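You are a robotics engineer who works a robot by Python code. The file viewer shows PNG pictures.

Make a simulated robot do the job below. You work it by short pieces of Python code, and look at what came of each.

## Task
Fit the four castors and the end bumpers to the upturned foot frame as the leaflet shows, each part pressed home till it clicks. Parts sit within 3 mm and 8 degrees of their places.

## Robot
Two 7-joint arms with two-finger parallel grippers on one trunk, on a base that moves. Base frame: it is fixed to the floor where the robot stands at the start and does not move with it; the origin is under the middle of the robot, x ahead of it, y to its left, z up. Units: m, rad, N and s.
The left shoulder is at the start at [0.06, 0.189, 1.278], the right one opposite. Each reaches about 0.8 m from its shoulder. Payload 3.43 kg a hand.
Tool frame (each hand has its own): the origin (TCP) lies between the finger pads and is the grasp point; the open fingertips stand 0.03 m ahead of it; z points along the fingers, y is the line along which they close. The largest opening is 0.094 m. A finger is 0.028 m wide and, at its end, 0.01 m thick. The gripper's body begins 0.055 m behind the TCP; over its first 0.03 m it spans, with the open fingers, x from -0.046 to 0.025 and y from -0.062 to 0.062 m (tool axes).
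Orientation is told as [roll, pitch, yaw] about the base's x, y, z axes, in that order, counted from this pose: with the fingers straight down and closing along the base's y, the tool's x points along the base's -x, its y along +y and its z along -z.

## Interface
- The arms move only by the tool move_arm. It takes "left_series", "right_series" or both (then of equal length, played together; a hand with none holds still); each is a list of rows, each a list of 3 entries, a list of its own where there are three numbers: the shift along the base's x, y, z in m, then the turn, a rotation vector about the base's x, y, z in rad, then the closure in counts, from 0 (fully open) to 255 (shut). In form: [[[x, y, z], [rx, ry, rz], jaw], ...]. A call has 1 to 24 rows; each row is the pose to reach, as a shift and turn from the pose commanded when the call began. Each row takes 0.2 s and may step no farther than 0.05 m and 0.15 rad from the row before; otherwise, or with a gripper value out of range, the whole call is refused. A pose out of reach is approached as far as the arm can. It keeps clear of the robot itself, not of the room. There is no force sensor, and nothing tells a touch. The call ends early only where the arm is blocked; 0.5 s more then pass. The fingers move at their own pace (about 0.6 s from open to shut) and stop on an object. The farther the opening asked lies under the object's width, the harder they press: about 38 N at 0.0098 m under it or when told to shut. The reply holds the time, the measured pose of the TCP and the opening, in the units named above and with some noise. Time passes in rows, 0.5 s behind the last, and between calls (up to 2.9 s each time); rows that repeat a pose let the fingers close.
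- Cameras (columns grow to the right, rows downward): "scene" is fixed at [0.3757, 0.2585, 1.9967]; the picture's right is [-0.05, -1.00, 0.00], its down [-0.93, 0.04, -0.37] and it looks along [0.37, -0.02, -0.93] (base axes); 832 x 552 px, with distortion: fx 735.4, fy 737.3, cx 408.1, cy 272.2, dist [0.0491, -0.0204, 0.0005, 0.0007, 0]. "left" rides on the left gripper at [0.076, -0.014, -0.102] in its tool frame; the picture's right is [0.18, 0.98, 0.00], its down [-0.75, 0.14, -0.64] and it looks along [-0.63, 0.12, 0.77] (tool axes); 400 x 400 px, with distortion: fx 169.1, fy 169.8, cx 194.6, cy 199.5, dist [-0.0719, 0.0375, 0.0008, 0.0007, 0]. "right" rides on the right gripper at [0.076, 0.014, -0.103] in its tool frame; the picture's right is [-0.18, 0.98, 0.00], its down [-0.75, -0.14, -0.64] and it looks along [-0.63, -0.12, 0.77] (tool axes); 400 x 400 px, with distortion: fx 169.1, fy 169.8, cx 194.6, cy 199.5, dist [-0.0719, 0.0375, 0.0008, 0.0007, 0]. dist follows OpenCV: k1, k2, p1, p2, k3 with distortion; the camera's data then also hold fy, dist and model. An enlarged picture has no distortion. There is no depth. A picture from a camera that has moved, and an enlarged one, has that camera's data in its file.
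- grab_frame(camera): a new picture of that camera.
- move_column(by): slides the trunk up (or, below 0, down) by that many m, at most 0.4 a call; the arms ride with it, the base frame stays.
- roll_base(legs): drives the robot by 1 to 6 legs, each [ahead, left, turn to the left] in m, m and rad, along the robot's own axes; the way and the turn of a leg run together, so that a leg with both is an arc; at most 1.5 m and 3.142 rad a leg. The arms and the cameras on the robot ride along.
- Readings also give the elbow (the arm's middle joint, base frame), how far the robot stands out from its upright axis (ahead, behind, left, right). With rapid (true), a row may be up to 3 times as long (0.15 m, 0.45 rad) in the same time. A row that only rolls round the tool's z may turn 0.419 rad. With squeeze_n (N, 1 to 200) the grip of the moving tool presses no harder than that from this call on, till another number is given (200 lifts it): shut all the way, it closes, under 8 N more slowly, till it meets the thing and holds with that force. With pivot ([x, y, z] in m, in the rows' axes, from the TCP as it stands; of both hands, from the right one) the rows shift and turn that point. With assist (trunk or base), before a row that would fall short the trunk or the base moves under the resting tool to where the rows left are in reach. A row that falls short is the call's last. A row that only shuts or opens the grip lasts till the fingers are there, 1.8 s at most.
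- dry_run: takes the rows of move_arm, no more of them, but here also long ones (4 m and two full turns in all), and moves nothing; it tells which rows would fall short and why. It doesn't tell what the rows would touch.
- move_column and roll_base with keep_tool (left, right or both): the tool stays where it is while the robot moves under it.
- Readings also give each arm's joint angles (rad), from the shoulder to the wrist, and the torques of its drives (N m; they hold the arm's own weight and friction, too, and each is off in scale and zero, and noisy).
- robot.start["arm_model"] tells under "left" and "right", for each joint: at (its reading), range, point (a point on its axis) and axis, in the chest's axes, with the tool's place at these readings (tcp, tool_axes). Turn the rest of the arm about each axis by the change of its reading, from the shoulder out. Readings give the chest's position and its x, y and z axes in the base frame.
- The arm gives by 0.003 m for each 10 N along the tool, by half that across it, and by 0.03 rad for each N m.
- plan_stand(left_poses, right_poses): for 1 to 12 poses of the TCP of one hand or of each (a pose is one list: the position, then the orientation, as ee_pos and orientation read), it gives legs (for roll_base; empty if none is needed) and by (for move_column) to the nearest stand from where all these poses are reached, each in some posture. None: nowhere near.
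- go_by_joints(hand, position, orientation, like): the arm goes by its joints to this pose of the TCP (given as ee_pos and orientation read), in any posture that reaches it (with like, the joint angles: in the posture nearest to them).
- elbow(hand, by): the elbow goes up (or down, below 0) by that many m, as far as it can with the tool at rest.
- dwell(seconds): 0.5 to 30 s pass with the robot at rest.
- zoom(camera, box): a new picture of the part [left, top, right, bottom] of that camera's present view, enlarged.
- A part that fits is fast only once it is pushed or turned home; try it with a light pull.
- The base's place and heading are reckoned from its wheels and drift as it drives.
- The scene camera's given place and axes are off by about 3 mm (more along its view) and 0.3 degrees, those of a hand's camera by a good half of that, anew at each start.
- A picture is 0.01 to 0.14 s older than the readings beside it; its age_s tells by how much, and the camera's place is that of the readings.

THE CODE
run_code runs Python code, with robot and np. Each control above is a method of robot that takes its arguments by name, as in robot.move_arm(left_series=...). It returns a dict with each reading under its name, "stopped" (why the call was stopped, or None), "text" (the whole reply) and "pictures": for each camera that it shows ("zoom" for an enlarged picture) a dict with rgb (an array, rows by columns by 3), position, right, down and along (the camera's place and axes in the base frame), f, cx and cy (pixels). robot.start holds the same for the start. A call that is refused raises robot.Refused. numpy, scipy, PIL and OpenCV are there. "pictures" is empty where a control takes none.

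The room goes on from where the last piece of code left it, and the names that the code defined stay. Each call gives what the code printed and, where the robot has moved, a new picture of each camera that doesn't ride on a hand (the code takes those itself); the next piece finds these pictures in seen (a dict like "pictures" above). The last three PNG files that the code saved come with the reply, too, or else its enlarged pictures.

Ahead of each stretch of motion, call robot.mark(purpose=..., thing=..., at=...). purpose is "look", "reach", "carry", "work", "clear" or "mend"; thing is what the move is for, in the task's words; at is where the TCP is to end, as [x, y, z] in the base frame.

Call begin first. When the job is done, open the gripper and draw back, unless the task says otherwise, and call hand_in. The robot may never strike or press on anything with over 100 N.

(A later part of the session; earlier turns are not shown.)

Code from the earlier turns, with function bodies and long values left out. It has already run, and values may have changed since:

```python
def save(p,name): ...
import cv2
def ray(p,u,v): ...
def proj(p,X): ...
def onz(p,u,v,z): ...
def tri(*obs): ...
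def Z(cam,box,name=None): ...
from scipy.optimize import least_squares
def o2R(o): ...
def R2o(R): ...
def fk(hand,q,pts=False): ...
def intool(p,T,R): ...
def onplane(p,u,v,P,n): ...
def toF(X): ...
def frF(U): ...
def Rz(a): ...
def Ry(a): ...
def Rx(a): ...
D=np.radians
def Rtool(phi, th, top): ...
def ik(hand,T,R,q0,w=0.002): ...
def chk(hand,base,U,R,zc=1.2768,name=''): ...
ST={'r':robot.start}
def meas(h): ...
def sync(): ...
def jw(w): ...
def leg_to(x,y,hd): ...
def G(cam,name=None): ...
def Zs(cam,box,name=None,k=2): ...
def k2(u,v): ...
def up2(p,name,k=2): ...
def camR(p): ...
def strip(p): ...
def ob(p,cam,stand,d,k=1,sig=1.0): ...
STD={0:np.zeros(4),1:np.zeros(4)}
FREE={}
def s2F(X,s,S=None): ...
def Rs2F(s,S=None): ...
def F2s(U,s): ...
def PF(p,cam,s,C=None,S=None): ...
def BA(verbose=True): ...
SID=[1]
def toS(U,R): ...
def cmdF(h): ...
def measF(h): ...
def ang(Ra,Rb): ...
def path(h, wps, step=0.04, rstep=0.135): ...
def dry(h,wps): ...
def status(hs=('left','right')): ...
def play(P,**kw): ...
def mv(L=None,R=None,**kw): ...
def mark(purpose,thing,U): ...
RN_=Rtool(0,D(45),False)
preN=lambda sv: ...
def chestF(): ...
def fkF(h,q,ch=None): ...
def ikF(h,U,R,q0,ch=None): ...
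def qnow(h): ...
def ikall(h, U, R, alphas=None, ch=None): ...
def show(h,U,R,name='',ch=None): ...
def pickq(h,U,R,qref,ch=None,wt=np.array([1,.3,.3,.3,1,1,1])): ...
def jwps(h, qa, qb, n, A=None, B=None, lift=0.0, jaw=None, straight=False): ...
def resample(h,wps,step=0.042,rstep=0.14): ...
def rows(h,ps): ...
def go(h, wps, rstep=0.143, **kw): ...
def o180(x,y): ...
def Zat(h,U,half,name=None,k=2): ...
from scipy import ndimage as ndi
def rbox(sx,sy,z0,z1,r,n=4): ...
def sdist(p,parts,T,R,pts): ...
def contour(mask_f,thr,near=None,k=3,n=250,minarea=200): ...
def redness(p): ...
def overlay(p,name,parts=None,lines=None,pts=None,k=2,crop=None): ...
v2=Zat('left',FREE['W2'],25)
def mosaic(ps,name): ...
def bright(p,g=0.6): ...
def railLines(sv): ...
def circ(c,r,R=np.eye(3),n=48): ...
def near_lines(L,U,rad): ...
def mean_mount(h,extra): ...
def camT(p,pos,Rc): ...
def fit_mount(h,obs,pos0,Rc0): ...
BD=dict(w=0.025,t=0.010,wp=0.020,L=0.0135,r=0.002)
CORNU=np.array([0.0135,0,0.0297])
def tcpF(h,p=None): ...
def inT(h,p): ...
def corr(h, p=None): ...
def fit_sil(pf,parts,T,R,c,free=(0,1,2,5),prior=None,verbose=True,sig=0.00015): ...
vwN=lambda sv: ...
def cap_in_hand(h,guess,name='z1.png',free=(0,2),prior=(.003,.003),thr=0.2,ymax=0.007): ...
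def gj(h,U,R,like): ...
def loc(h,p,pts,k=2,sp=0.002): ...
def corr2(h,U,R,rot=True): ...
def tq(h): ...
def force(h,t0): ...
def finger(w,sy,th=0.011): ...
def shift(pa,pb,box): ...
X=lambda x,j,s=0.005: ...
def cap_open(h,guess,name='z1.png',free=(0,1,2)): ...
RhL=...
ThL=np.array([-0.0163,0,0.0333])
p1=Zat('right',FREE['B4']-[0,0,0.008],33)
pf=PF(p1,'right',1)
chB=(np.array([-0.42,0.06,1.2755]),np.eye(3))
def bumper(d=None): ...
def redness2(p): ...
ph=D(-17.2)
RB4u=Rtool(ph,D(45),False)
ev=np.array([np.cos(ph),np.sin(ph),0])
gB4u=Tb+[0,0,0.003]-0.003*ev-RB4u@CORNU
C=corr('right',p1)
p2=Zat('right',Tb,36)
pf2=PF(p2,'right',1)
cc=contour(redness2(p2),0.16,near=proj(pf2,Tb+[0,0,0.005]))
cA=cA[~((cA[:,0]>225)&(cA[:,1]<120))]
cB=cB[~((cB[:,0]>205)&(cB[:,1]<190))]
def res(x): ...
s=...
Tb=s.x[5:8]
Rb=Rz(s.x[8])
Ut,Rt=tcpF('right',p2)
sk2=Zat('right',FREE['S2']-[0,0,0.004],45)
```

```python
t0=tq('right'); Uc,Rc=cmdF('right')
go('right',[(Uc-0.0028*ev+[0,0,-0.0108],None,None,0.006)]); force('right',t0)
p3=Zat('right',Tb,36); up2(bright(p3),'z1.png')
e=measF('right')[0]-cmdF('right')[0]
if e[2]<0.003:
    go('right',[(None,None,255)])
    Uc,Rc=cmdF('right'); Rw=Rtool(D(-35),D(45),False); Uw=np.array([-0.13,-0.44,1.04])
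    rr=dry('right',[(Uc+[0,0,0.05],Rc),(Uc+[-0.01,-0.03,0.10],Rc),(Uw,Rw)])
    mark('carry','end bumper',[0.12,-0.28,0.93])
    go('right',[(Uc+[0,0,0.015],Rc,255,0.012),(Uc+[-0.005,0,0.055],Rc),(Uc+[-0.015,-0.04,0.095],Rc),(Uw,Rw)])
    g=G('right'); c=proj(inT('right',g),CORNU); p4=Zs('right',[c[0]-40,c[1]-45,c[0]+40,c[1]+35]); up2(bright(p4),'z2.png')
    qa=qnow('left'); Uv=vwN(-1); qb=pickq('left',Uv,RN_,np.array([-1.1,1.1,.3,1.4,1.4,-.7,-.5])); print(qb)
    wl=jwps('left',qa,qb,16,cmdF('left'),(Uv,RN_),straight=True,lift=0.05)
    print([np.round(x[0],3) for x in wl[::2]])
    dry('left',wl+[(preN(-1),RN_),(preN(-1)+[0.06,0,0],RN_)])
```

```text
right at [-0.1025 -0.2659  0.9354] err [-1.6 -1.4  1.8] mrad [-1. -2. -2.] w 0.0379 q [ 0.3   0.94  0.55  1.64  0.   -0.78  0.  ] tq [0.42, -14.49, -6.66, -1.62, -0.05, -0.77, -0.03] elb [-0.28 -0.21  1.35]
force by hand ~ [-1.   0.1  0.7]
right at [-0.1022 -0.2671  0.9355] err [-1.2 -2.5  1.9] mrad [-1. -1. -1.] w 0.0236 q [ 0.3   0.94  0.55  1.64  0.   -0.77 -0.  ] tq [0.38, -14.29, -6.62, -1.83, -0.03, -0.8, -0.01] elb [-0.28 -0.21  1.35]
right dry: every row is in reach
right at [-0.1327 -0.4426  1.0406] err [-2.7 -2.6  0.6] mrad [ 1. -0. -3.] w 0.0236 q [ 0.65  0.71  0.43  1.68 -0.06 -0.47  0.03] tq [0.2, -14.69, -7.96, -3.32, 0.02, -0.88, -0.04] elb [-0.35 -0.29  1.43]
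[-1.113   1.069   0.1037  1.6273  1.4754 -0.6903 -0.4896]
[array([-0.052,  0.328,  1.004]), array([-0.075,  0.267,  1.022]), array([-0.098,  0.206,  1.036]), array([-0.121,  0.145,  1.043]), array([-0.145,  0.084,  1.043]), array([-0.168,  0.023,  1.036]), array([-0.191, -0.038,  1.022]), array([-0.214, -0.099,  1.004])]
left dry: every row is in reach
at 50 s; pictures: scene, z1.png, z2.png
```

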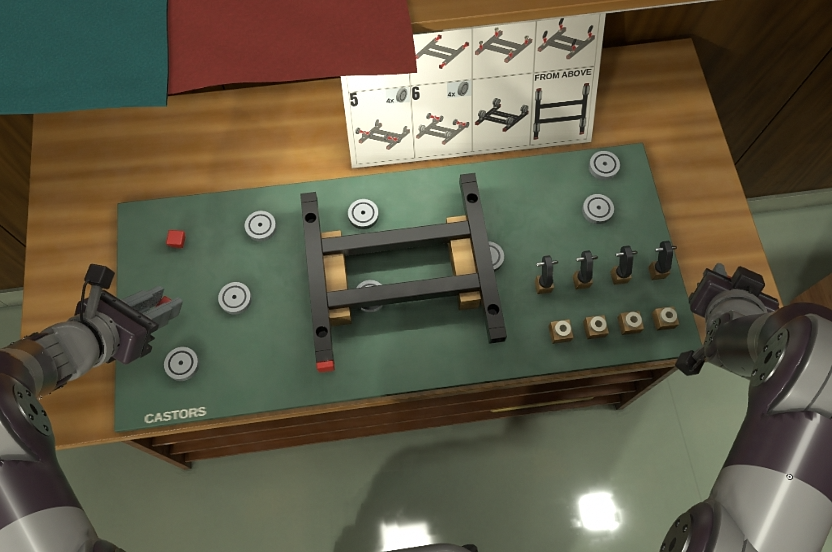

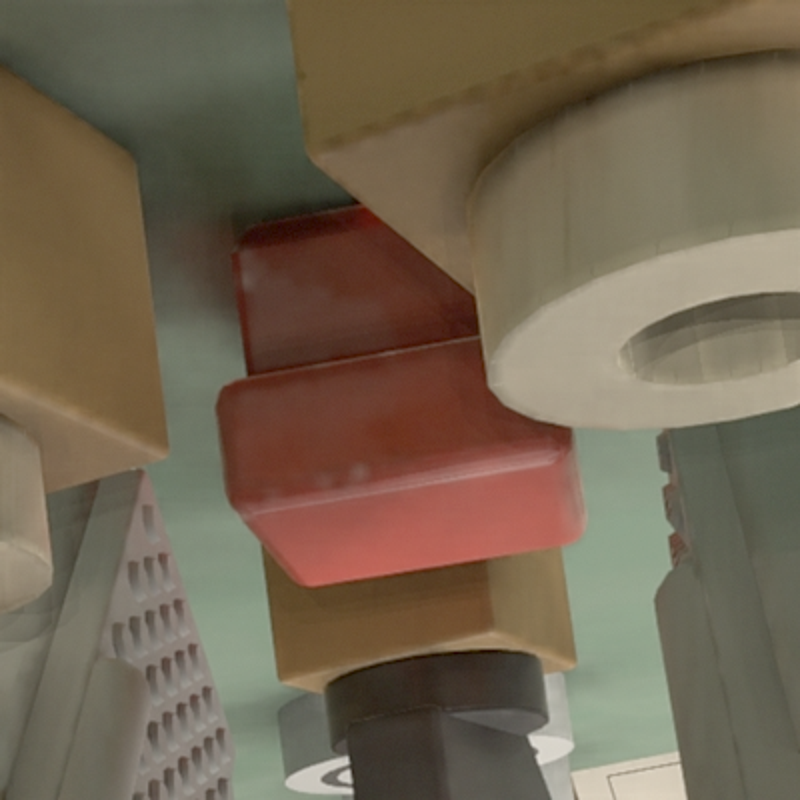

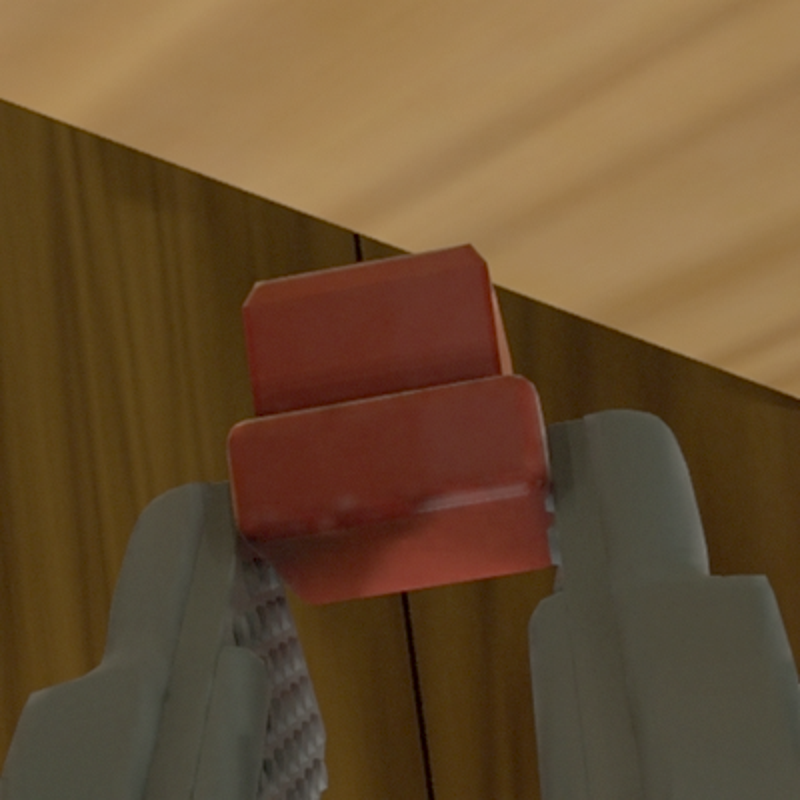

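```python
mark('carry','end bumper',np.array([-0.14,-0.13,0.9325])-RN_@ThL)
go('left',wl)
w1_=Zat('left',[-0.14,-0.13,0.9325],30); overlay(PF(bright(w1_),'left',1),'z1.png',lines=near_lines(railLines(-1),[-0.14,-0.13,0.93],0.06))
print(cap_in_hand('left',(ThL,RhL),name='z2.png')[0],ThL)
```

```text
left at [-0.2275 -0.1317  0.9953] err [-2.  -1.7  1.4] mrad [ 2. -1. -3.] w 0.0235 q [-1.12  1.01  0.21  1.57  1.49 -0.69 -0.51] tq [0.18, -14.32, -8.64, -3.37, -0.27, -0.78, -0.08] elb [-0.43 -0.02  1.38]
fit d [-2.27  3.46] med res mm 0.110
[-0.0186  0.      0.0368] [-0.0163  0.      0.0333]
at 57 s; pictures: scene, z1.png, z2.png
```

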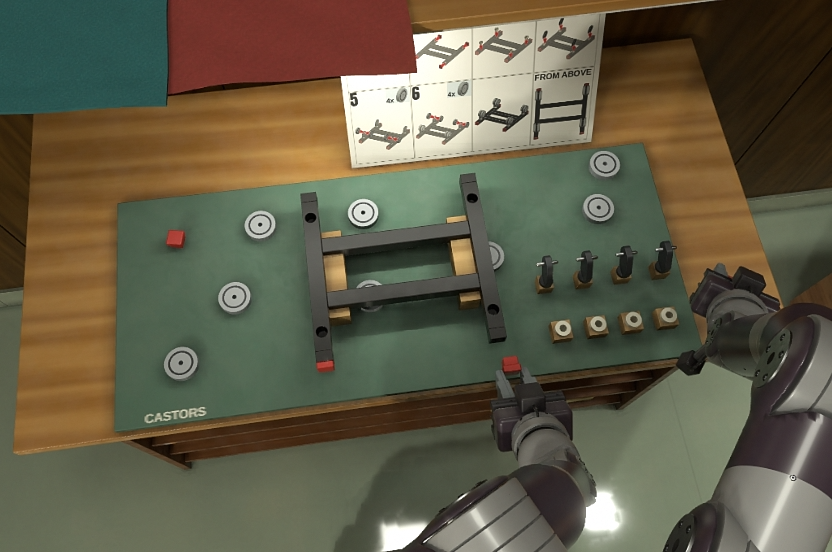

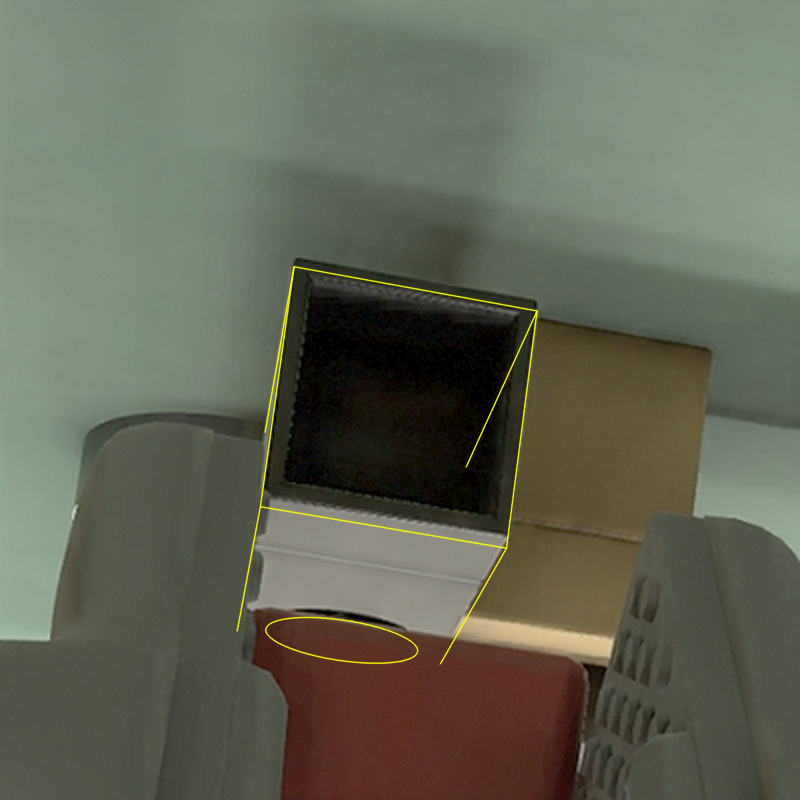

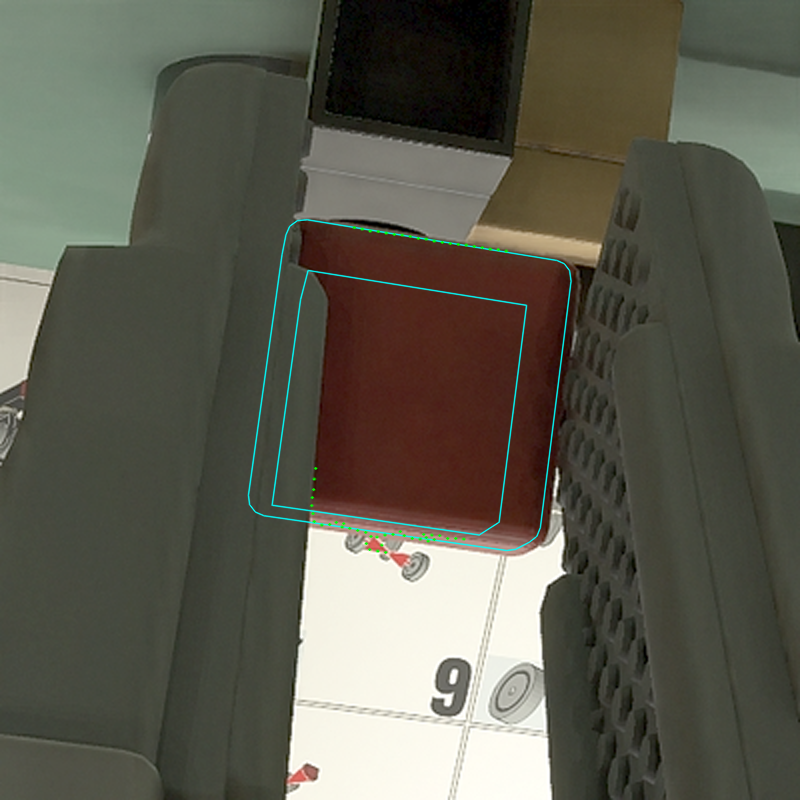

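```python
Ut,Rt=loc('left',w1_,{'RNbo':(296,257),'RNbi':(537,301),'RNti':(506,535)})
C=corr2('left',Ut,Rt)
Uhome=np.array([-0.14,-0.13,0.9325])-RN_@ThL
go('left',[C(Uhome+[-0.03,0,0.009],RN_,255,0.03),C(Uhome+[-0.018,0,0.001],RN_,255,0.012)])
w3_=Zat('left',[-0.14,-0.125,0.945],25); up2(bright(w3_),'z1.png')
s2=Zat('scene',[-0.148,-0.13,0.94],22); pf=PF(s2,'scene',None)
cc=contour(redness(s2),0.2); Ut,Rt=tcpF('left')
Ts,_=fit_sil(pf,bumper(),[-0.158,-0.13,0.9325],RN_@RhL,cc,free=(0,1)); print('scene: bumper',Ts)
overlay(pf,'z2.png',[V@(RN_@RhL).T+Ts for V in bumper()],lines=railLines(-1),k=1)
```

```text
loc shift mm [-1.6 -0.1  1.7] res [-0.2 -0.3 -0.1 -0.3  0.3  0.6]
offset cmd-true mm [ 5.9  1.3 -4.9] mrad [-1. -0.  2.]
left at [-0.1878 -0.1296  0.9423] err [-0.7 -0.9  1.7] mrad [ 2. -2. -2.] w 0.0235 q [-1.04  1.2   0.19  1.38  1.42 -0.67 -0.51] tq [0.39, -14.83, -9.05, -3.62, -0.2, -0.67, -0.06] elb [-0.4  -0.02  1.33]
fit d [2.99 0.08] med res mm 0.226
scene: bumper [-0.155  -0.1299  0.9325]
at 58 s; pictures: scene, z1.png, z2.png
```

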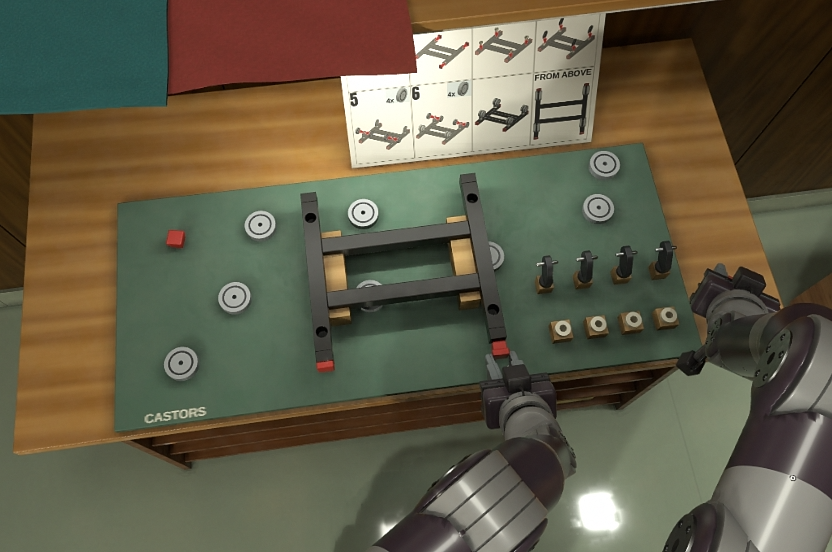

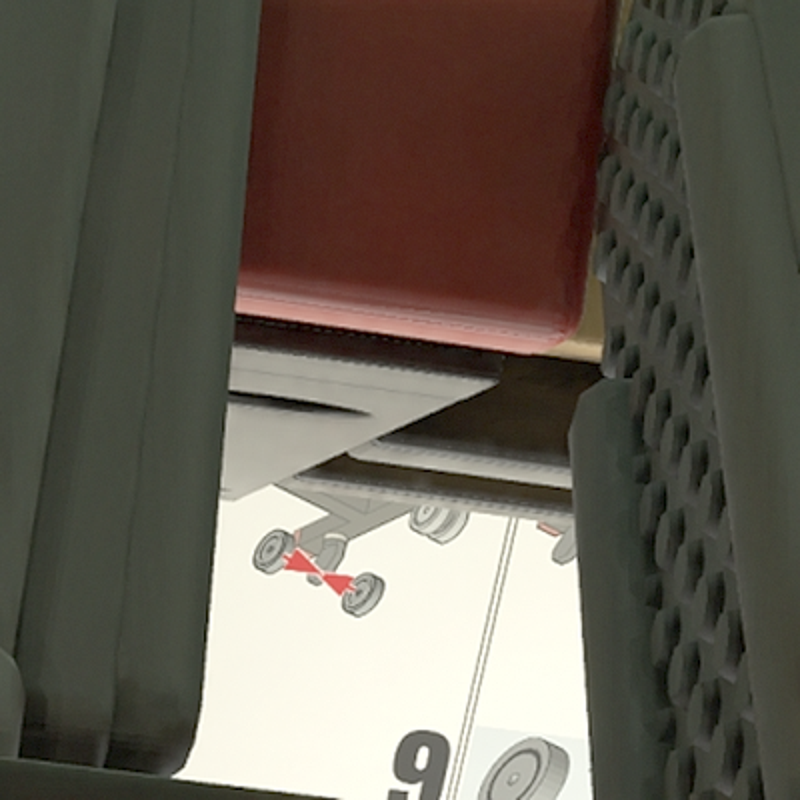

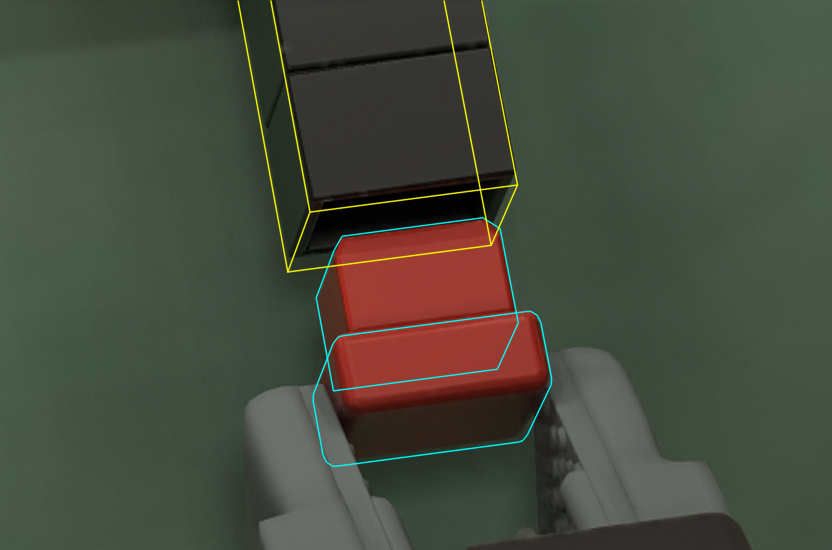

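```python
Ut,Rt=loc('left',w3_,{'RNti':(497,381)}); pb=Ut+Rt@ThL; print('bumper',pb)
dz=float(np.clip(0.9325-pb[2],-0.002,0.002)); t0=tq('left')
Uc,Rc=cmdF('left'); base=Uc+[0.0165,0,dz]
mark('work','end bumper',Uhome)
go('left',[(base+[-0.014,0,0],None,255,0.004),(base,None,255,0.006),(base+[0.009,0,0],None,255,0.004)]); force('left',t0)
def capgap(sv,su,name):
    s2=Zat('scene',[su*0.145,sv*0.13,0.94],22); save(bright(s2,0.7),name); return s2
sp=capgap(-1,-1,'z1.png')
go('left',[(base+[-0.003,0,0],None,255,0.005)]); force('left',t0)
sq=capgap(-1,-1,'z2.png')
```

```text
loc shift mm [0.1 0.9 2.2] res [0.  0.1]
bumper [-0.1563 -0.1294  0.9322]
left at [-0.1731 -0.1304  0.9435] err [-11.5  -1.7   2.5] mrad [ 4.  3. -4.] w 0.0235 q [-1.    1.23  0.16  1.34  1.45 -0.64 -0.59] tq [7.94, -18.35, -13.23, -7.81, -1.22, -3.25, -0.1] elb [-0.39 -0.02  1.32]
force by hand ~ [20.1  0.3  0.4]
left at [-0.1733 -0.1303  0.9433] err [ 0.3 -1.6  2.3] mrad [ 4.  1. -1.] w 0.0235 q [-1.01  1.22  0.18  1.36  1.44 -0.65 -0.56] tq [-0.42, -14.42, -7.86, -2.33, 0.15, -0.56, 0.02] elb [-0.39 -0.01  1.33]
force by hand ~ [-4.5  2.2  1.7]
at 60 s; pictures: scene, z1.png, z2.png
```

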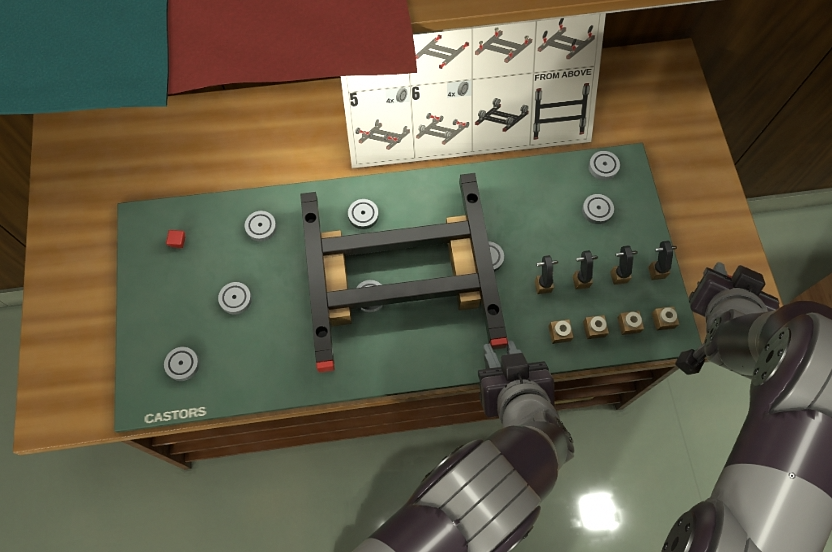

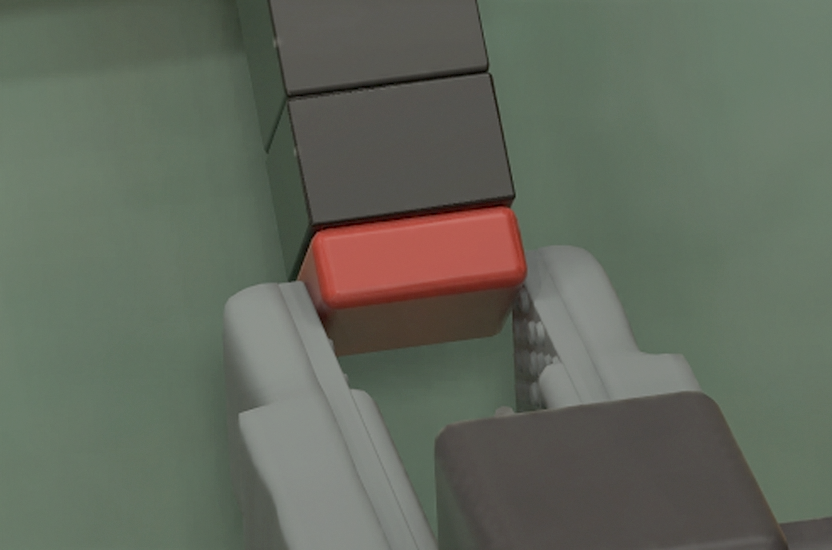

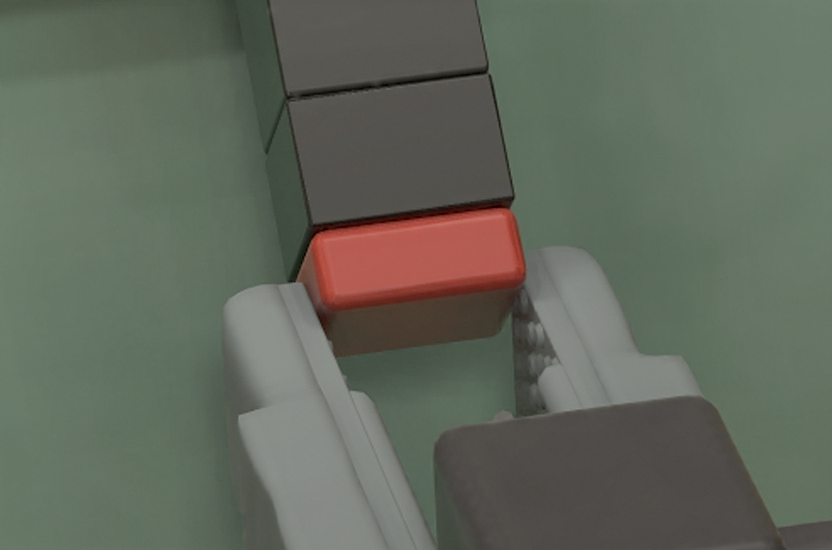

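```python
go('left',[(base+[-0.0055,0,0],None,255,0.005)]); force('left',t0)
sq2=capgap(-1,-1,'z2.png'); print('tube',shift(sq,sq2,[260,40,520,180]),'cap',shift(sq,sq2,[330,240,520,320]))
```

```text
left at [-0.1741 -0.13    0.9419] err [ 2.  -1.3  0.9] mrad [ 4. -3. -1.] w 0.0235 q [-1.01  1.22  0.18  1.36  1.43 -0.65 -0.55] tq [-2.38, -14.17, -6.99, -1.71, 0.25, 0.03, 0.12] elb [-0.39 -0.02  1.33]
force by hand ~ [-9.1  1.6  2. ]
tube [-2.7 10.4] cap [-3.7 10.7]
at 61 s; pictures: scene, z2.png
```

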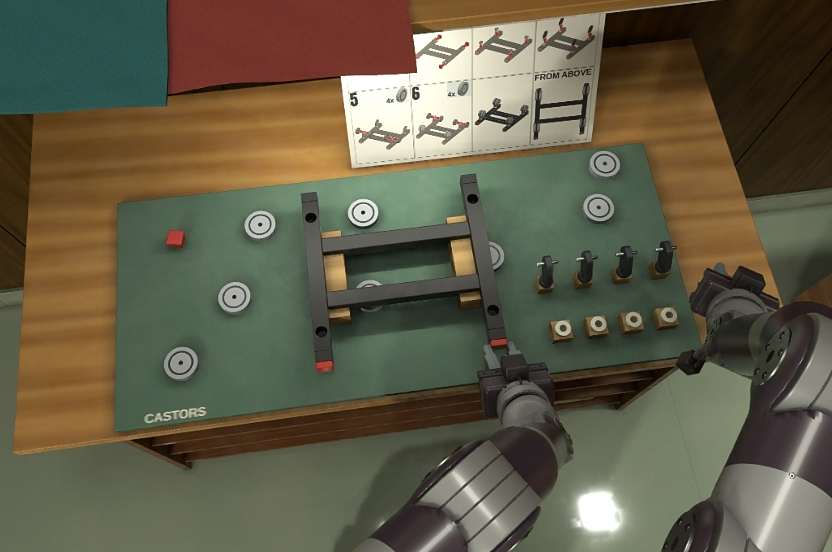

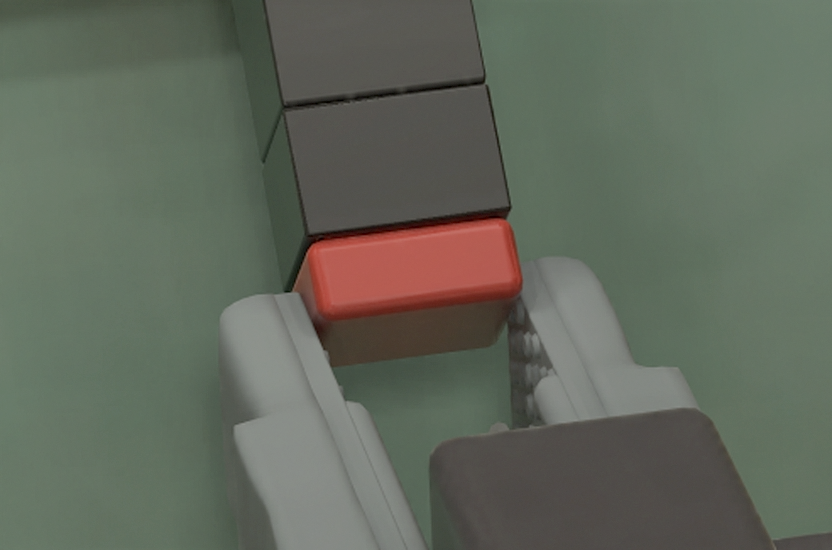

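```python
def best(h,U,R,ch,br=None):
    o=[x for x in ikall(h,U,R,ch=ch) if br is None or x[0][5]*br>0]
    if not o: return 'none'
    q,m=max(o,key=lambda x:x[1]); return '%s al %.2f m %.2f n %d'%(np.round(q,2),q[1:4].sum(),m,len(o))
for spot in ([0.02,-0.27],[0.1,-0.27]):
  for ph in (-70,-90,-110,-130,-150):
    R=Rtool(D(ph),D(31),True); U=np.r_[spot,0.906]-R@CORNU; print('R',spot,ph,best('right',U,R,chB,1))
for spot in ([-0.04,0.40],[0.04,0.34],[-0.06,0.21]):
  for ph in (90,120,150,180):
    R=Rtool(D(ph),D(31),True); U=np.r_[spot,0.906]-R@CORNU; print('L',spot,ph,best('left',U,R,chB,1))
RB1=Rtool(D(-12.8),D(45),False); print(best('left',np.array([0.107,0.352,0.907])-RB1@CORNU,RB1,chB))
```

```text
R [0.02, -0.27] -70 [ 0.05  0.56  1.14  1.19 -1.54  0.5  -0.48] al 2.90 m 0.46 n 10
R [0.02, -0.27] -90 [ 0.02  0.99  0.39  1.57 -1.28  0.57 -0.36] al 2.95 m 0.39 n 11
R [0.02, -0.27] -110 [ 0.04  1.09  0.3   1.41 -0.84  0.72 -0.51] al 2.80 m 0.24 n 7
R [0.02, -0.27] -130 [ 0.08  1.19  0.24  1.22 -0.56  0.91 -0.51] al 2.65 m 0.05 n 2
R [0.02, -0.27] -150 none
R [0.1, -0.27] -70 [ 0.04  1.11  0.22  1.51 -1.44  0.5  -0.59] al 2.85 m 0.46 n 11
R [0.1, -0.27] -90 [ 0.02  1.27  0.04  1.39 -0.96  0.68 -0.75] al 2.70 m 0.28 n 9
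R [0.1, -0.27] -110 [ 0.03  1.35  0.09  1.05 -0.65  0.94 -0.78] al 2.50 m 0.02 n 1
R [0.1, -0.27] -130 none
R [0.1, -0.27] -150 none
L [-0.04, 0.4] 90 [ 0.06  0.8   0.66  1.63 -1.56  0.54 -0.08] al 3.10 m 0.42 n 10
L [-0.04, 0.4] 120 [ 0.1   1.1   0.2   1.66 -0.9   0.64 -0.3 ] al 2.95 m 0.32 n 9
L [-0.04, 0.4] 150 [ 0.19  1.17  0.19  1.39 -0.46  0.87 -0.34] al 2.75 m 0.09 n 2
L [-0.04, 0.4] 180 none
L [0.04, 0.34] 90 [-0.1   1.11  0.2   1.59 -1.11  0.61 -0.43] al 2.90 m 0.35 n 11
L [0.04, 0.34] 120 [-0.05  1.19  0.24  1.21 -0.59  0.9  -0.53] al 2.65 m 0.06 n 2
L [0.04, 0.34] 150 none
L [0.04, 0.34] 180 none
L [-0.06, 0.21] 90 [-0.51  1.05  0.22  1.83 -1.    0.56 -0.07] al 3.10 m 0.40 n 10
L [-0.06, 0.21] 120 [-0.39  1.04  0.33  1.53 -0.48  0.75 -0.22] al 2.90 m 0.21 n 5
L [-0.06, 0.21] 150 [-0.25  1.12  0.25  1.43 -0.18  0.87 -0.12] al 2.80 m 0.09 n 2
L [-0.06, 0.21] 180 [-0.09  1.24  0.03  1.53  0.06  0.88  0.04] al 2.80 m 0.08 n 2
[ 0.41  0.91  0.61  1.53 -0.7  -0.71  0.08] al 3.05 m 1.03 n 15
at 61 s; pictures: none, as the robot has not moved
```

```python
B1p=np.array([0.1068,0.3518,0.9033]); ev1=np.array([np.cos(D(-12.8)),np.sin(D(-12.8)),0])
gB1=B1p+[0,0,0.002]-0.005*ev1-RB1@CORNU; preB1=gB1+[0,0,0.04]-0.02*RB1[:,2]
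U1=cmdF('left')[0]+[-0.02,0.02,0.05]; U2=preB1-[0.196,0,0]
qa=pickq('left',U1,RN_,qnow('left')); qb=pickq('left',U2,RB1,np.array([0.41,0.9,0.6,1.5,-0.7,-0.7,0.08]))
w=jwps('left',qa,qb,12,(U1,RN_),(U2,RB1),straight=True,lift=0.03); print([np.round(x[0],3) for x in w[::2]])
rr=dry('left',[(U1,RN_)]+w)
if 'every row' in rr['text']:
    mark('clear','end bumper',U1); go('left',[(None,None,jw(0.042))])
    mark('reach','end bumper',gB1); go('left',[(U1,RN_)]+w)
    def drive(legs,sid):
        c0,C0=np.array(ST['r']['chest position']),np.array(ST['r']['chest axes']).T
        r=robot.roll_base(legs=legs); ST['r']=r; print(r['stopped'],r['robot x, y, heading'],r['chest position'],r['stands out'])
        STD[sid]=STD[SID[0]].copy(); SID[0]=sid; sync(); status()
    drive([[0.196,0,0]],2)
    gl=G('left','z1.png'); gr=G('right','z2.png')
```

```text
[array([-0.19 , -0.07 ,  0.999]), array([-0.177,  0.008,  1.012]), array([-0.164,  0.086,  1.02 ]), array([-0.151,  0.164,  1.019]), array([-0.138,  0.242,  1.011]), array([-0.125,  0.32 ,  0.998])]
left dry: every row is in reach
left at [-0.1771 -0.1313  0.9429] err [-1.  -2.6  1.9] mrad [ 4. -1. -6.] w 0.0416 q [-1.02  1.22  0.18  1.36  1.43 -0.65 -0.55] tq [-0.28, -15.66, -8.76, -3.29, -0.28, -0.81, 0.01] elb [-0.4  -0.02  1.33]
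left at [-0.1199  0.3586  0.9911] err [-0.9 -0.   1.1] mrad [-3. -2. -4.] w 0.0416 q [ 0.44  0.81  0.43  1.84 -0.72 -0.75  0.06] tq [-0.11, -12.51, -7.42, -2.34, 0.14, -0.84, -0.03] elb [-0.31  0.37  1.4 ]
None [0.3757, 0.2635, 0.095] [0.3832, 0.2616, 1.278] [0.538, 0.265, 0.381, 0.54]
left at [0.0771 0.3568 0.9898] err [0. 0. 0.] mrad [0. 0. 0.] w 0.0416 q [ 0.44  0.81  0.43  1.84 -0.72 -0.74  0.06] tq [0.63, -12.53, -7.22, -1.97, 0.12, -0.92, -0.05] elb [-0.11  0.37  1.4 ]
right at [ 0.0642 -0.4425  1.0396] err [0. 0. 0.] mrad [0. 0. 0.] w 0.0236 q [ 0.65  0.71  0.43  1.68 -0.06 -0.46  0.03] tq [1.04, -14.7, -7.83, -3.32, -0.11, -0.86, 0.01] elb [-0.15 -0.29  1.43]
at 68 s; pictures: scene, z1.png, z2.png
```

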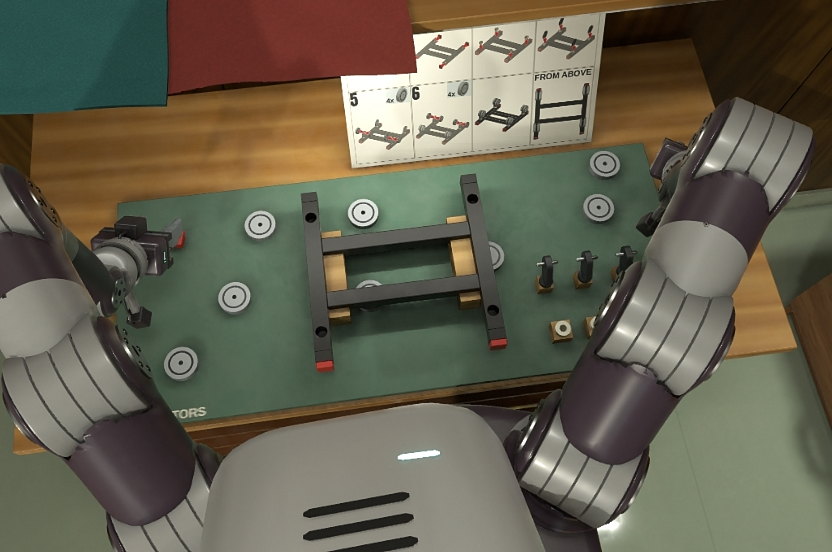

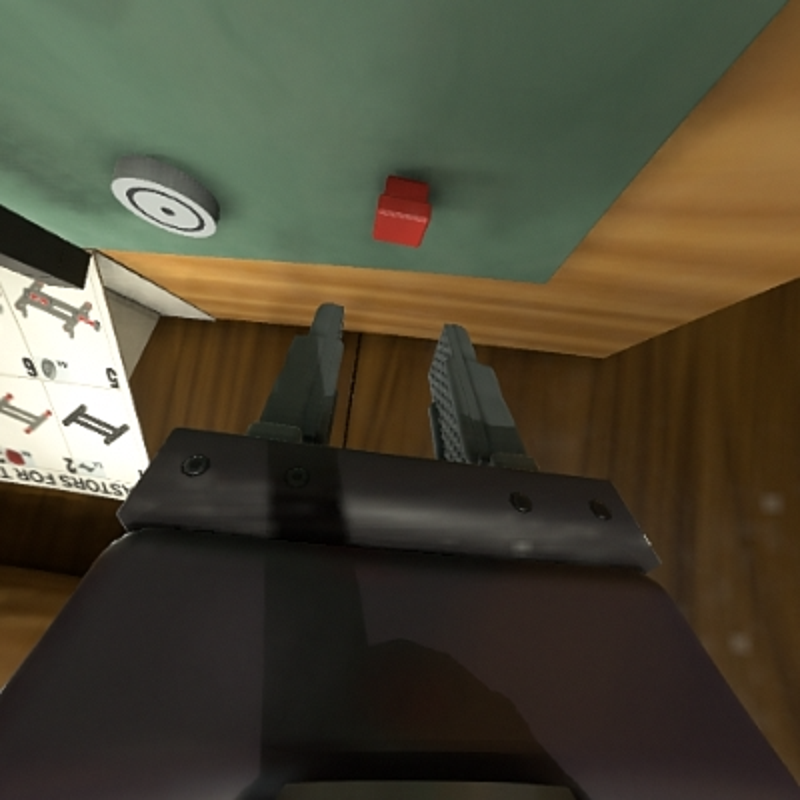

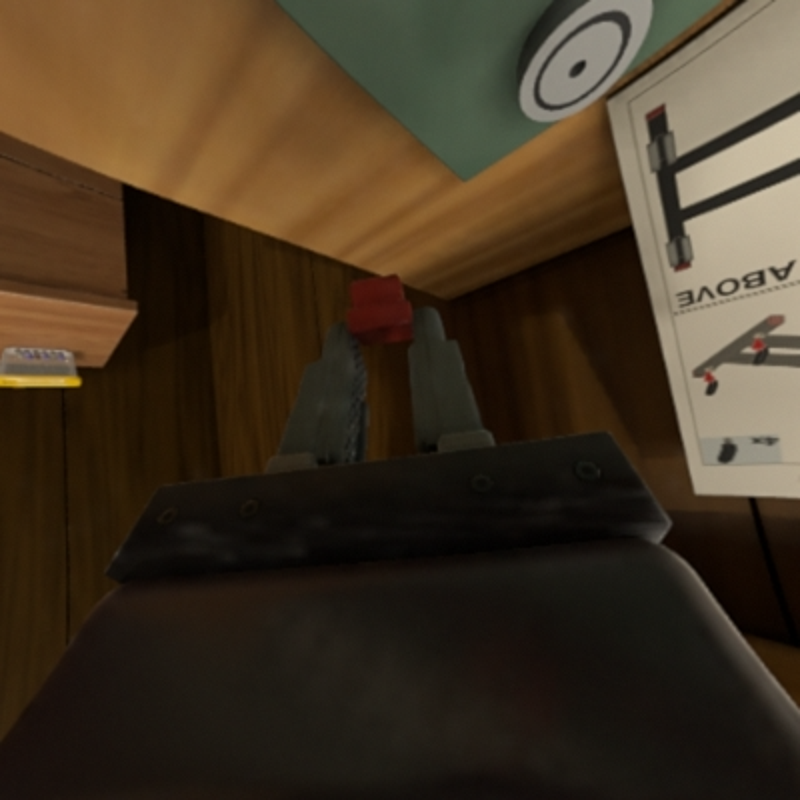

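```python
def gray(p): return cv2.GaussianBlur(np.asarray(p['rgb']).astype(np.float32).mean(2),(0,0),0.8)
def edges(p,im,P,Pn,pol,rng,minstep=4):
    # P: points on the edge, Pn: points a little to the 'outside'; pol +1: brighter outside, 0: either
    a=np.atleast_2d(proj(p,P)); n=np.atleast_2d(proj(p,Pn))-a
    t=np.arange(-rng,rng+0.01,0.5); n/=np.linalg.norm(n,axis=1)[:,None]
    S=a[:,None]+n[:,None]*t[None,:,None]; v=ndi.map_coordinates(im,[S[...,1],S[...,0]],order=1,mode='nearest')
    g=np.gradient(v,axis=1)*2; pol=np.broadcast_to(pol,len(a))[:,None]; g=np.where(pol==0,np.abs(g),g*pol)
    g=g*np.exp(-0.5*(t/(rng*1.2))**2); i=np.clip(g.argmax(1),1,len(t)-2); r=np.arange(len(a))
    den=g[r,i-1]-2*g[r,i]+g[r,i+1]; o=np.where(den<0,0.5*(g[r,i-1]-g[r,i+1])/np.minimum(den,-1e-9),0).clip(-1,1)
    q=a+n*(t[i]+0.5*o)[:,None]; Hh,W=im.shape
    ok=(g[r,i]>minstep)&(q[:,0]>3)&(q[:,1]>3)&(q[:,0]<W-4)&(q[:,1]<Hh-4)
    return q,n,ok
def efit(p,model,x0,prior,rngs=(14,6,3),im=None,minstep=2,verbose=True,mask=None):
    # model(x)-> P, T (tangents), O (outward), pol
    im=gray(p) if im is None else im; x=np.array(x0,float); x0=x.copy(); prior=np.array(prior,float)
    for rg in rngs:
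        P,Tn,O,pol=model(x); a=proj(p,P); tt=proj(p,P+1e-4*Tn)-a; oo=proj(p,P+1e-4*O)-a
        n=np.c_[-tt[:,1],tt[:,0]]; n/=np.linalg.norm(n,axis=1)[:,None]+1e-12; n*=np.sign((n*oo).sum(1))[:,None]
        t=np.arange(-rg,rg+0.01,0.5); S=a[:,None]+n[:,None]*t[None,:,None]; v=ndi.map_coordinates(im,[S[...,1],S[...,0]],order=1,mode='nearest')
        g=np.gradient(v,axis=1)*2; pl=np.broadcast_to(pol,len(a))[:,None]; g=np.where(pl==0,np.abs(g),g*pl)*np.exp(-0.5*(t/(rg*1.2))**2)
        i=np.clip(g.argmax(1),1,len(t)-2); r=np.arange(len(a)); den=g[r,i-1]-2*g[r,i]+g[r,i+1]
        o=np.where(den<0,0.5*(g[r,i-1]-g[r,i+1])/np.minimum(den,-1e-9),0).clip(-1,1); q=a+n*(t[i]+0.5*o)[:,None]; Hh,W=im.shape
        ok=(g[r,i]>minstep)&(q[:,0]>3)&(q[:,1]>3)&(q[:,0]<W-4)&(q[:,1]<Hh-4)
        if mask is not None: ok&=mask(q)
        f=lambda d:np.r_[((proj(p,model(x+d)[0])-q)*n).sum(1)[ok]/0.6,(x+d-x0)/prior]
        s=least_squares(f,np.zeros(len(x)),x_scale=1e-3,loss='soft_l1' if rg>4 else 'cauchy',jac='3-point'); x=x+s.x
    if verbose: print('efit d',np.round((x-x0)*1000,2),'n',ok.sum(),'/',len(ok),'med px %.2f'%(np.median(np.abs(s.fun[:ok.sum()]))*0.6))
    efit.pts=q[ok]; return x
def rings(c,R,spec,n=40):
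    t=np.linspace(0,2*np.pi,n,endpoint=False); O=np.c_[np.cos(t),np.sin(t),0*t]@R.T; T=np.c_[-np.sin(t),np.cos(t),0*t]@R.T
    return np.vstack([c+r*O+dz*R[:,2] for r,dz,_ in spec]),np.vstack([T]*len(spec)),np.vstack([O]*len(spec)),np.repeat([s[2] for s in spec],n)
pf=PF(v2,'left',1)
x=efit(pf,lambda x:rings(np.r_[x[:2],0.904],np.eye(3),[(x[2],0,-1),(x[3],0,1),(x[4],0,-1),(x[5],0,1)]),[-0.0065,0.2636,0.0161,0.0189,0.025,0.0034],[.002,.002,.001,.001,.001,.001],rngs=(6,3,2)); print(x)
WS=[(x[2]*0.025/x[4],0,-1),(x[3]*0.025/x[4],0,1),(0.025,0,-1),(x[5]*0.025/x[4],0,1)]; print(WS)
def wheel_find(p,cam,U,zp=0.0003,rngs=(12,6,3,2),name=None):
    pf=PF(p,cam,None if cam=='scene' else SID[0]); im=gray(p); U=np.array(U,float)
    # coarse: best ring score on a grid
    g=np.arange(-0.012,0.0121,0.0008); t=np.linspace(0,2*np.pi,24,endpoint=False); O=np.c_[np.cos(t),np.sin(t),0*t]; D2=np.array([[a,b,0] for a in g for b in g])
    def samp(r): uv=proj(pf,(U+D2[:,None]+r*O[None]).reshape(-1,3)); return ndi.map_coordinates(im,[uv[:,1],uv[:,0]],order=1,mode='constant').reshape(len(D2),-1)
    sc=(np.minimum(samp(0.0135),samp(0.022))-samp(0.0175)).clip(-10,60).sum(1); U=U+D2[sc.argmax()]
    x=efit(pf,lambda x:rings(x,np.eye(3),WS),U,[.003,.003,zp],rngs=(4,3,2))
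    if name: overlay(bright(pf),name,lines=[circ(x,r) for r,_,_ in WS],pts=efit.pts,k=2 if cam!='scene' else 1)
    return x
WH={}
for k in ('W1','W2','W3','W4','W7','W8'):
    U=np.r_[FREE[k][:2],0.904]; WH[k]=wheel_find(Zat('scene',U,30),'scene',U); print(k,WH[k])
a=wheel_find(Zat('left',WH['W1'],40),'left',WH['W1'],name='z1.png'); b=wheel_find(Zat('right',WH['W8'],45),'right',WH['W8'],name='z2.png')
print('left sees W1 off',a-WH['W1'],'right sees W8 off',b-WH['W8'])
```

```text
efit d [-0.17  0.26 -0.2   0.09 -0.    0.16] n 160 / 160 med px 0.10
[-0.0067  0.2639  0.0159  0.019   0.025   0.0036]
[(np.float64(0.015905242490635674), 0, -1), (np.float64(0.018988403156776697), 0, 1), (0.025, 0, -1), (np.float64(0.003555757943710671), 0, 1)]
efit d [0.83 0.76 0.22] n 160 / 160 med px 0.10
W1 [0.1157 0.2161 0.9042]
efit d [0.83 0.88 0.08] n 160 / 160 med px 0.11
W2 [-0.0049  0.2637  0.9041]
efit d [ 0.94  0.9  -0.02] n 160 / 160 med px 0.12
W3 [-0.1005  0.3487  0.904 ]
efit d [1.18 0.68 0.1 ] n 160 / 160 med px 0.12
W4 [0.1153 0.0463 0.9041]
efit d [ 0.86  0.55 -0.29] n 160 / 160 med px 0.12
W7 [ 0.0725 -0.3416  0.9037]
efit d [ 1.34  0.16 -0.08] n 160 / 160 med px 0.12
W8 [ 0.1522 -0.3709  0.9039]
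efit d [ 2.73 -1.53 -1.28] n 160 / 160 med px 0.10
efit d [ 1.78  0.62 -0.95] n 156 / 160 med px 0.12
left sees W1 off [-0.0045 -0.0023 -0.0013] right sees W8 off [-0.0054 -0.0018 -0.001 ]
at 68 s; pictures: z1.png, z2.png
```

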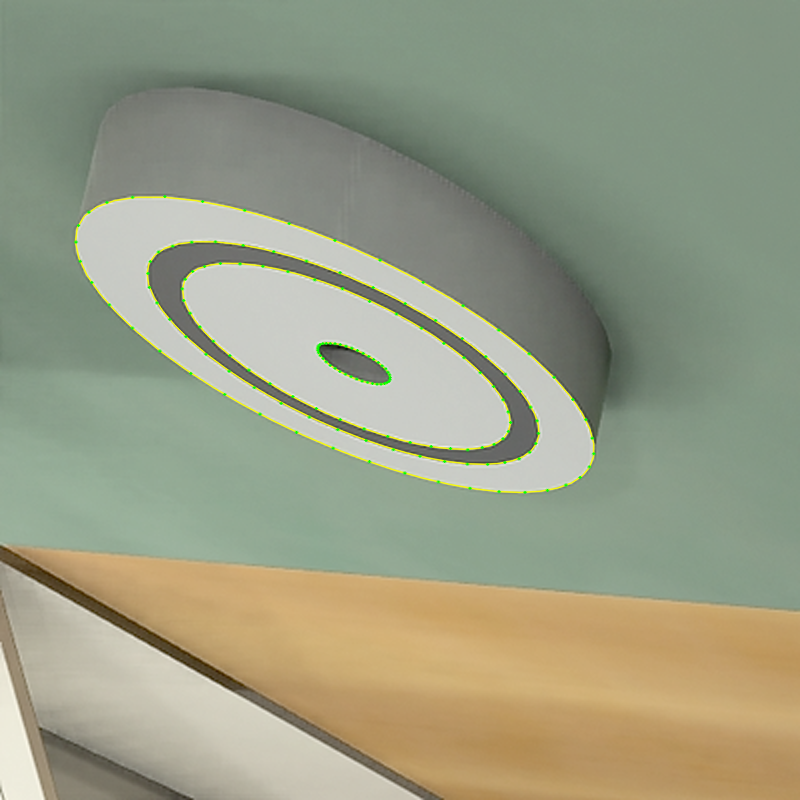

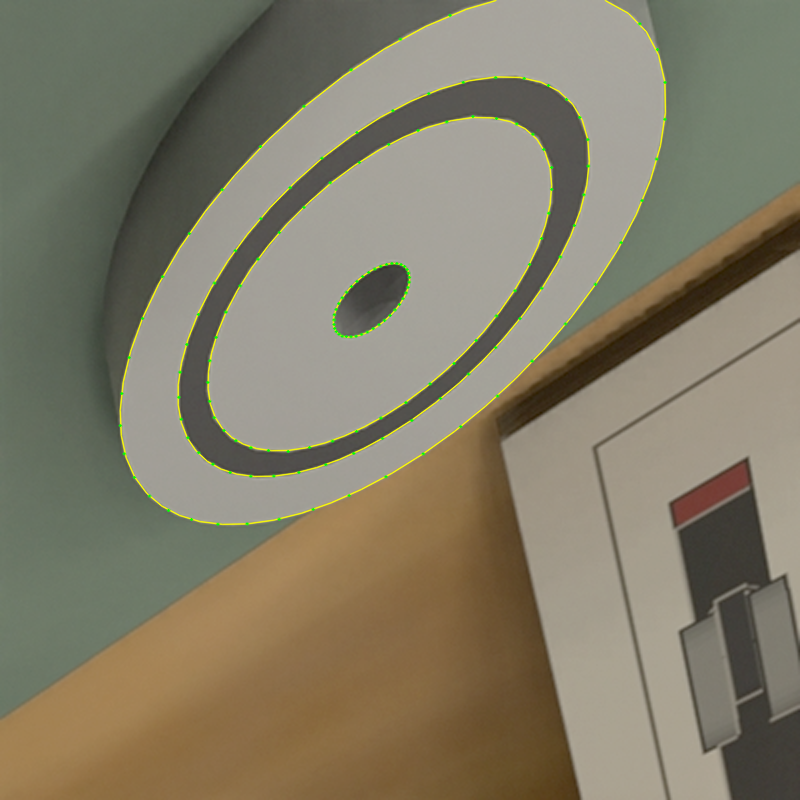

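```python
STD[2]=STD[2]+[0.005,0.002,0,0.001]
BD['L']=0.0125
p1=Zat('left',B1p,36); pf=PF(p1,'left',2); cc=contour(redness2(p1),0.16,near=proj(pf,B1p+[0,0,0.005]))
Tb,Rb=fit_sil(pf,bumper(),B1p,Rz(D(-12.8)),cc,prior=(.002,.002,.001,.02)); print(Tb,np.degrees(np.arctan2(Rb[1,0],Rb[0,0])))
overlay(bright(pf),'z1.png',[V@Rb.T+Tb for V in bumper()],pts=cc[::3])
if np.linalg.norm(Tb-B1p)<0.004:
    Tb=(Tb+B1p)/2
    gB1=Tb+[0,0,0.001]-0.005*ev1-RB1@CORNU; C=corr('left',p1)
    go('left',[C(gB1+[0,0,0.012],RB1,None,0.03),C(gB1,RB1,None,0.012)])
    p2=Zat('left',Tb,40); pt=inT('left',p2); cc=contour(redness2(p2),0.16,near=(200,200))
    Th,Rh=fit_sil(pt,bumper(),RB1.T@(Tb-gB1),RB1.T@Rb,cc,free=(0,1,2),prior=(.002,.002,.002)); cn=Rh.T@(CORNU-Th); print('corner',cn)
    overlay(bright(pt),'z2.png',[V@Rh.T+Th for V in bumper()],pts=cc[::3])
    if abs(cn[1])<0.003: go('left',[(None,None,255)]); ThL,RhL=Th*[1,0,1],Rh
pt=inT('right',p4); cc=contour(redness2(p4),0.25,near=(200,200))
ThR,RhR=fit_sil(pt,bumper(),RB4u.T@np.array([0.003*ev[0],0.003*ev[1],-0.003])+CORNU,RB4u.T@Rz(D(-17.2)),cc,free=(0,2),prior=(.002,.002)); print('right corner',RhR.T@(CORNU-ThR))
overlay(bright(pt),'z3.png',[V@RhR.T+ThR for V in bumper()],pts=cc[::3])
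```

```text
fit d [ 2.91 -0.99 -1.15 -1.67] med res mm 0.042
[0.1097 0.3508 0.9022] -12.895807324654195
offset cmd-true mm [ 1.8 -0.4 -1.3] mrad [-1.  1. -1.]
left at [0.0926 0.357  0.9354] err [-1.4  2.5  2.5] mrad [-2. -3. -3.] w 0.0416 q [ 0.42  1.    0.45  1.67 -0.66 -0.77  0.02] tq [-0.34, -12.95, -7.33, -2.09, 0.12, -0.78, -0.03] elb [-0.09  0.37  1.35]
fit d [-1.99  0.15  3.32] med res mm 0.051
corner [-0.0088 -0.0002  0.0019]
left at [0.0928 0.3567 0.9355] err [-1.1  2.2  2.6] mrad [-1. -3. -1.] w 0.0239 q [ 0.42  1.    0.45  1.67 -0.66 -0.77  0.02] tq [0.01, -13.01, -7.62, -2.18, 0.03, -0.86, -0.01] elb [-0.09  0.37  1.35]
fit d [-1.01  0.16] med res mm 0.504
right corner [-0.0038 -0.      0.0024]
at 69 s; pictures: scene, z1.png, z2.png, z3.png
```

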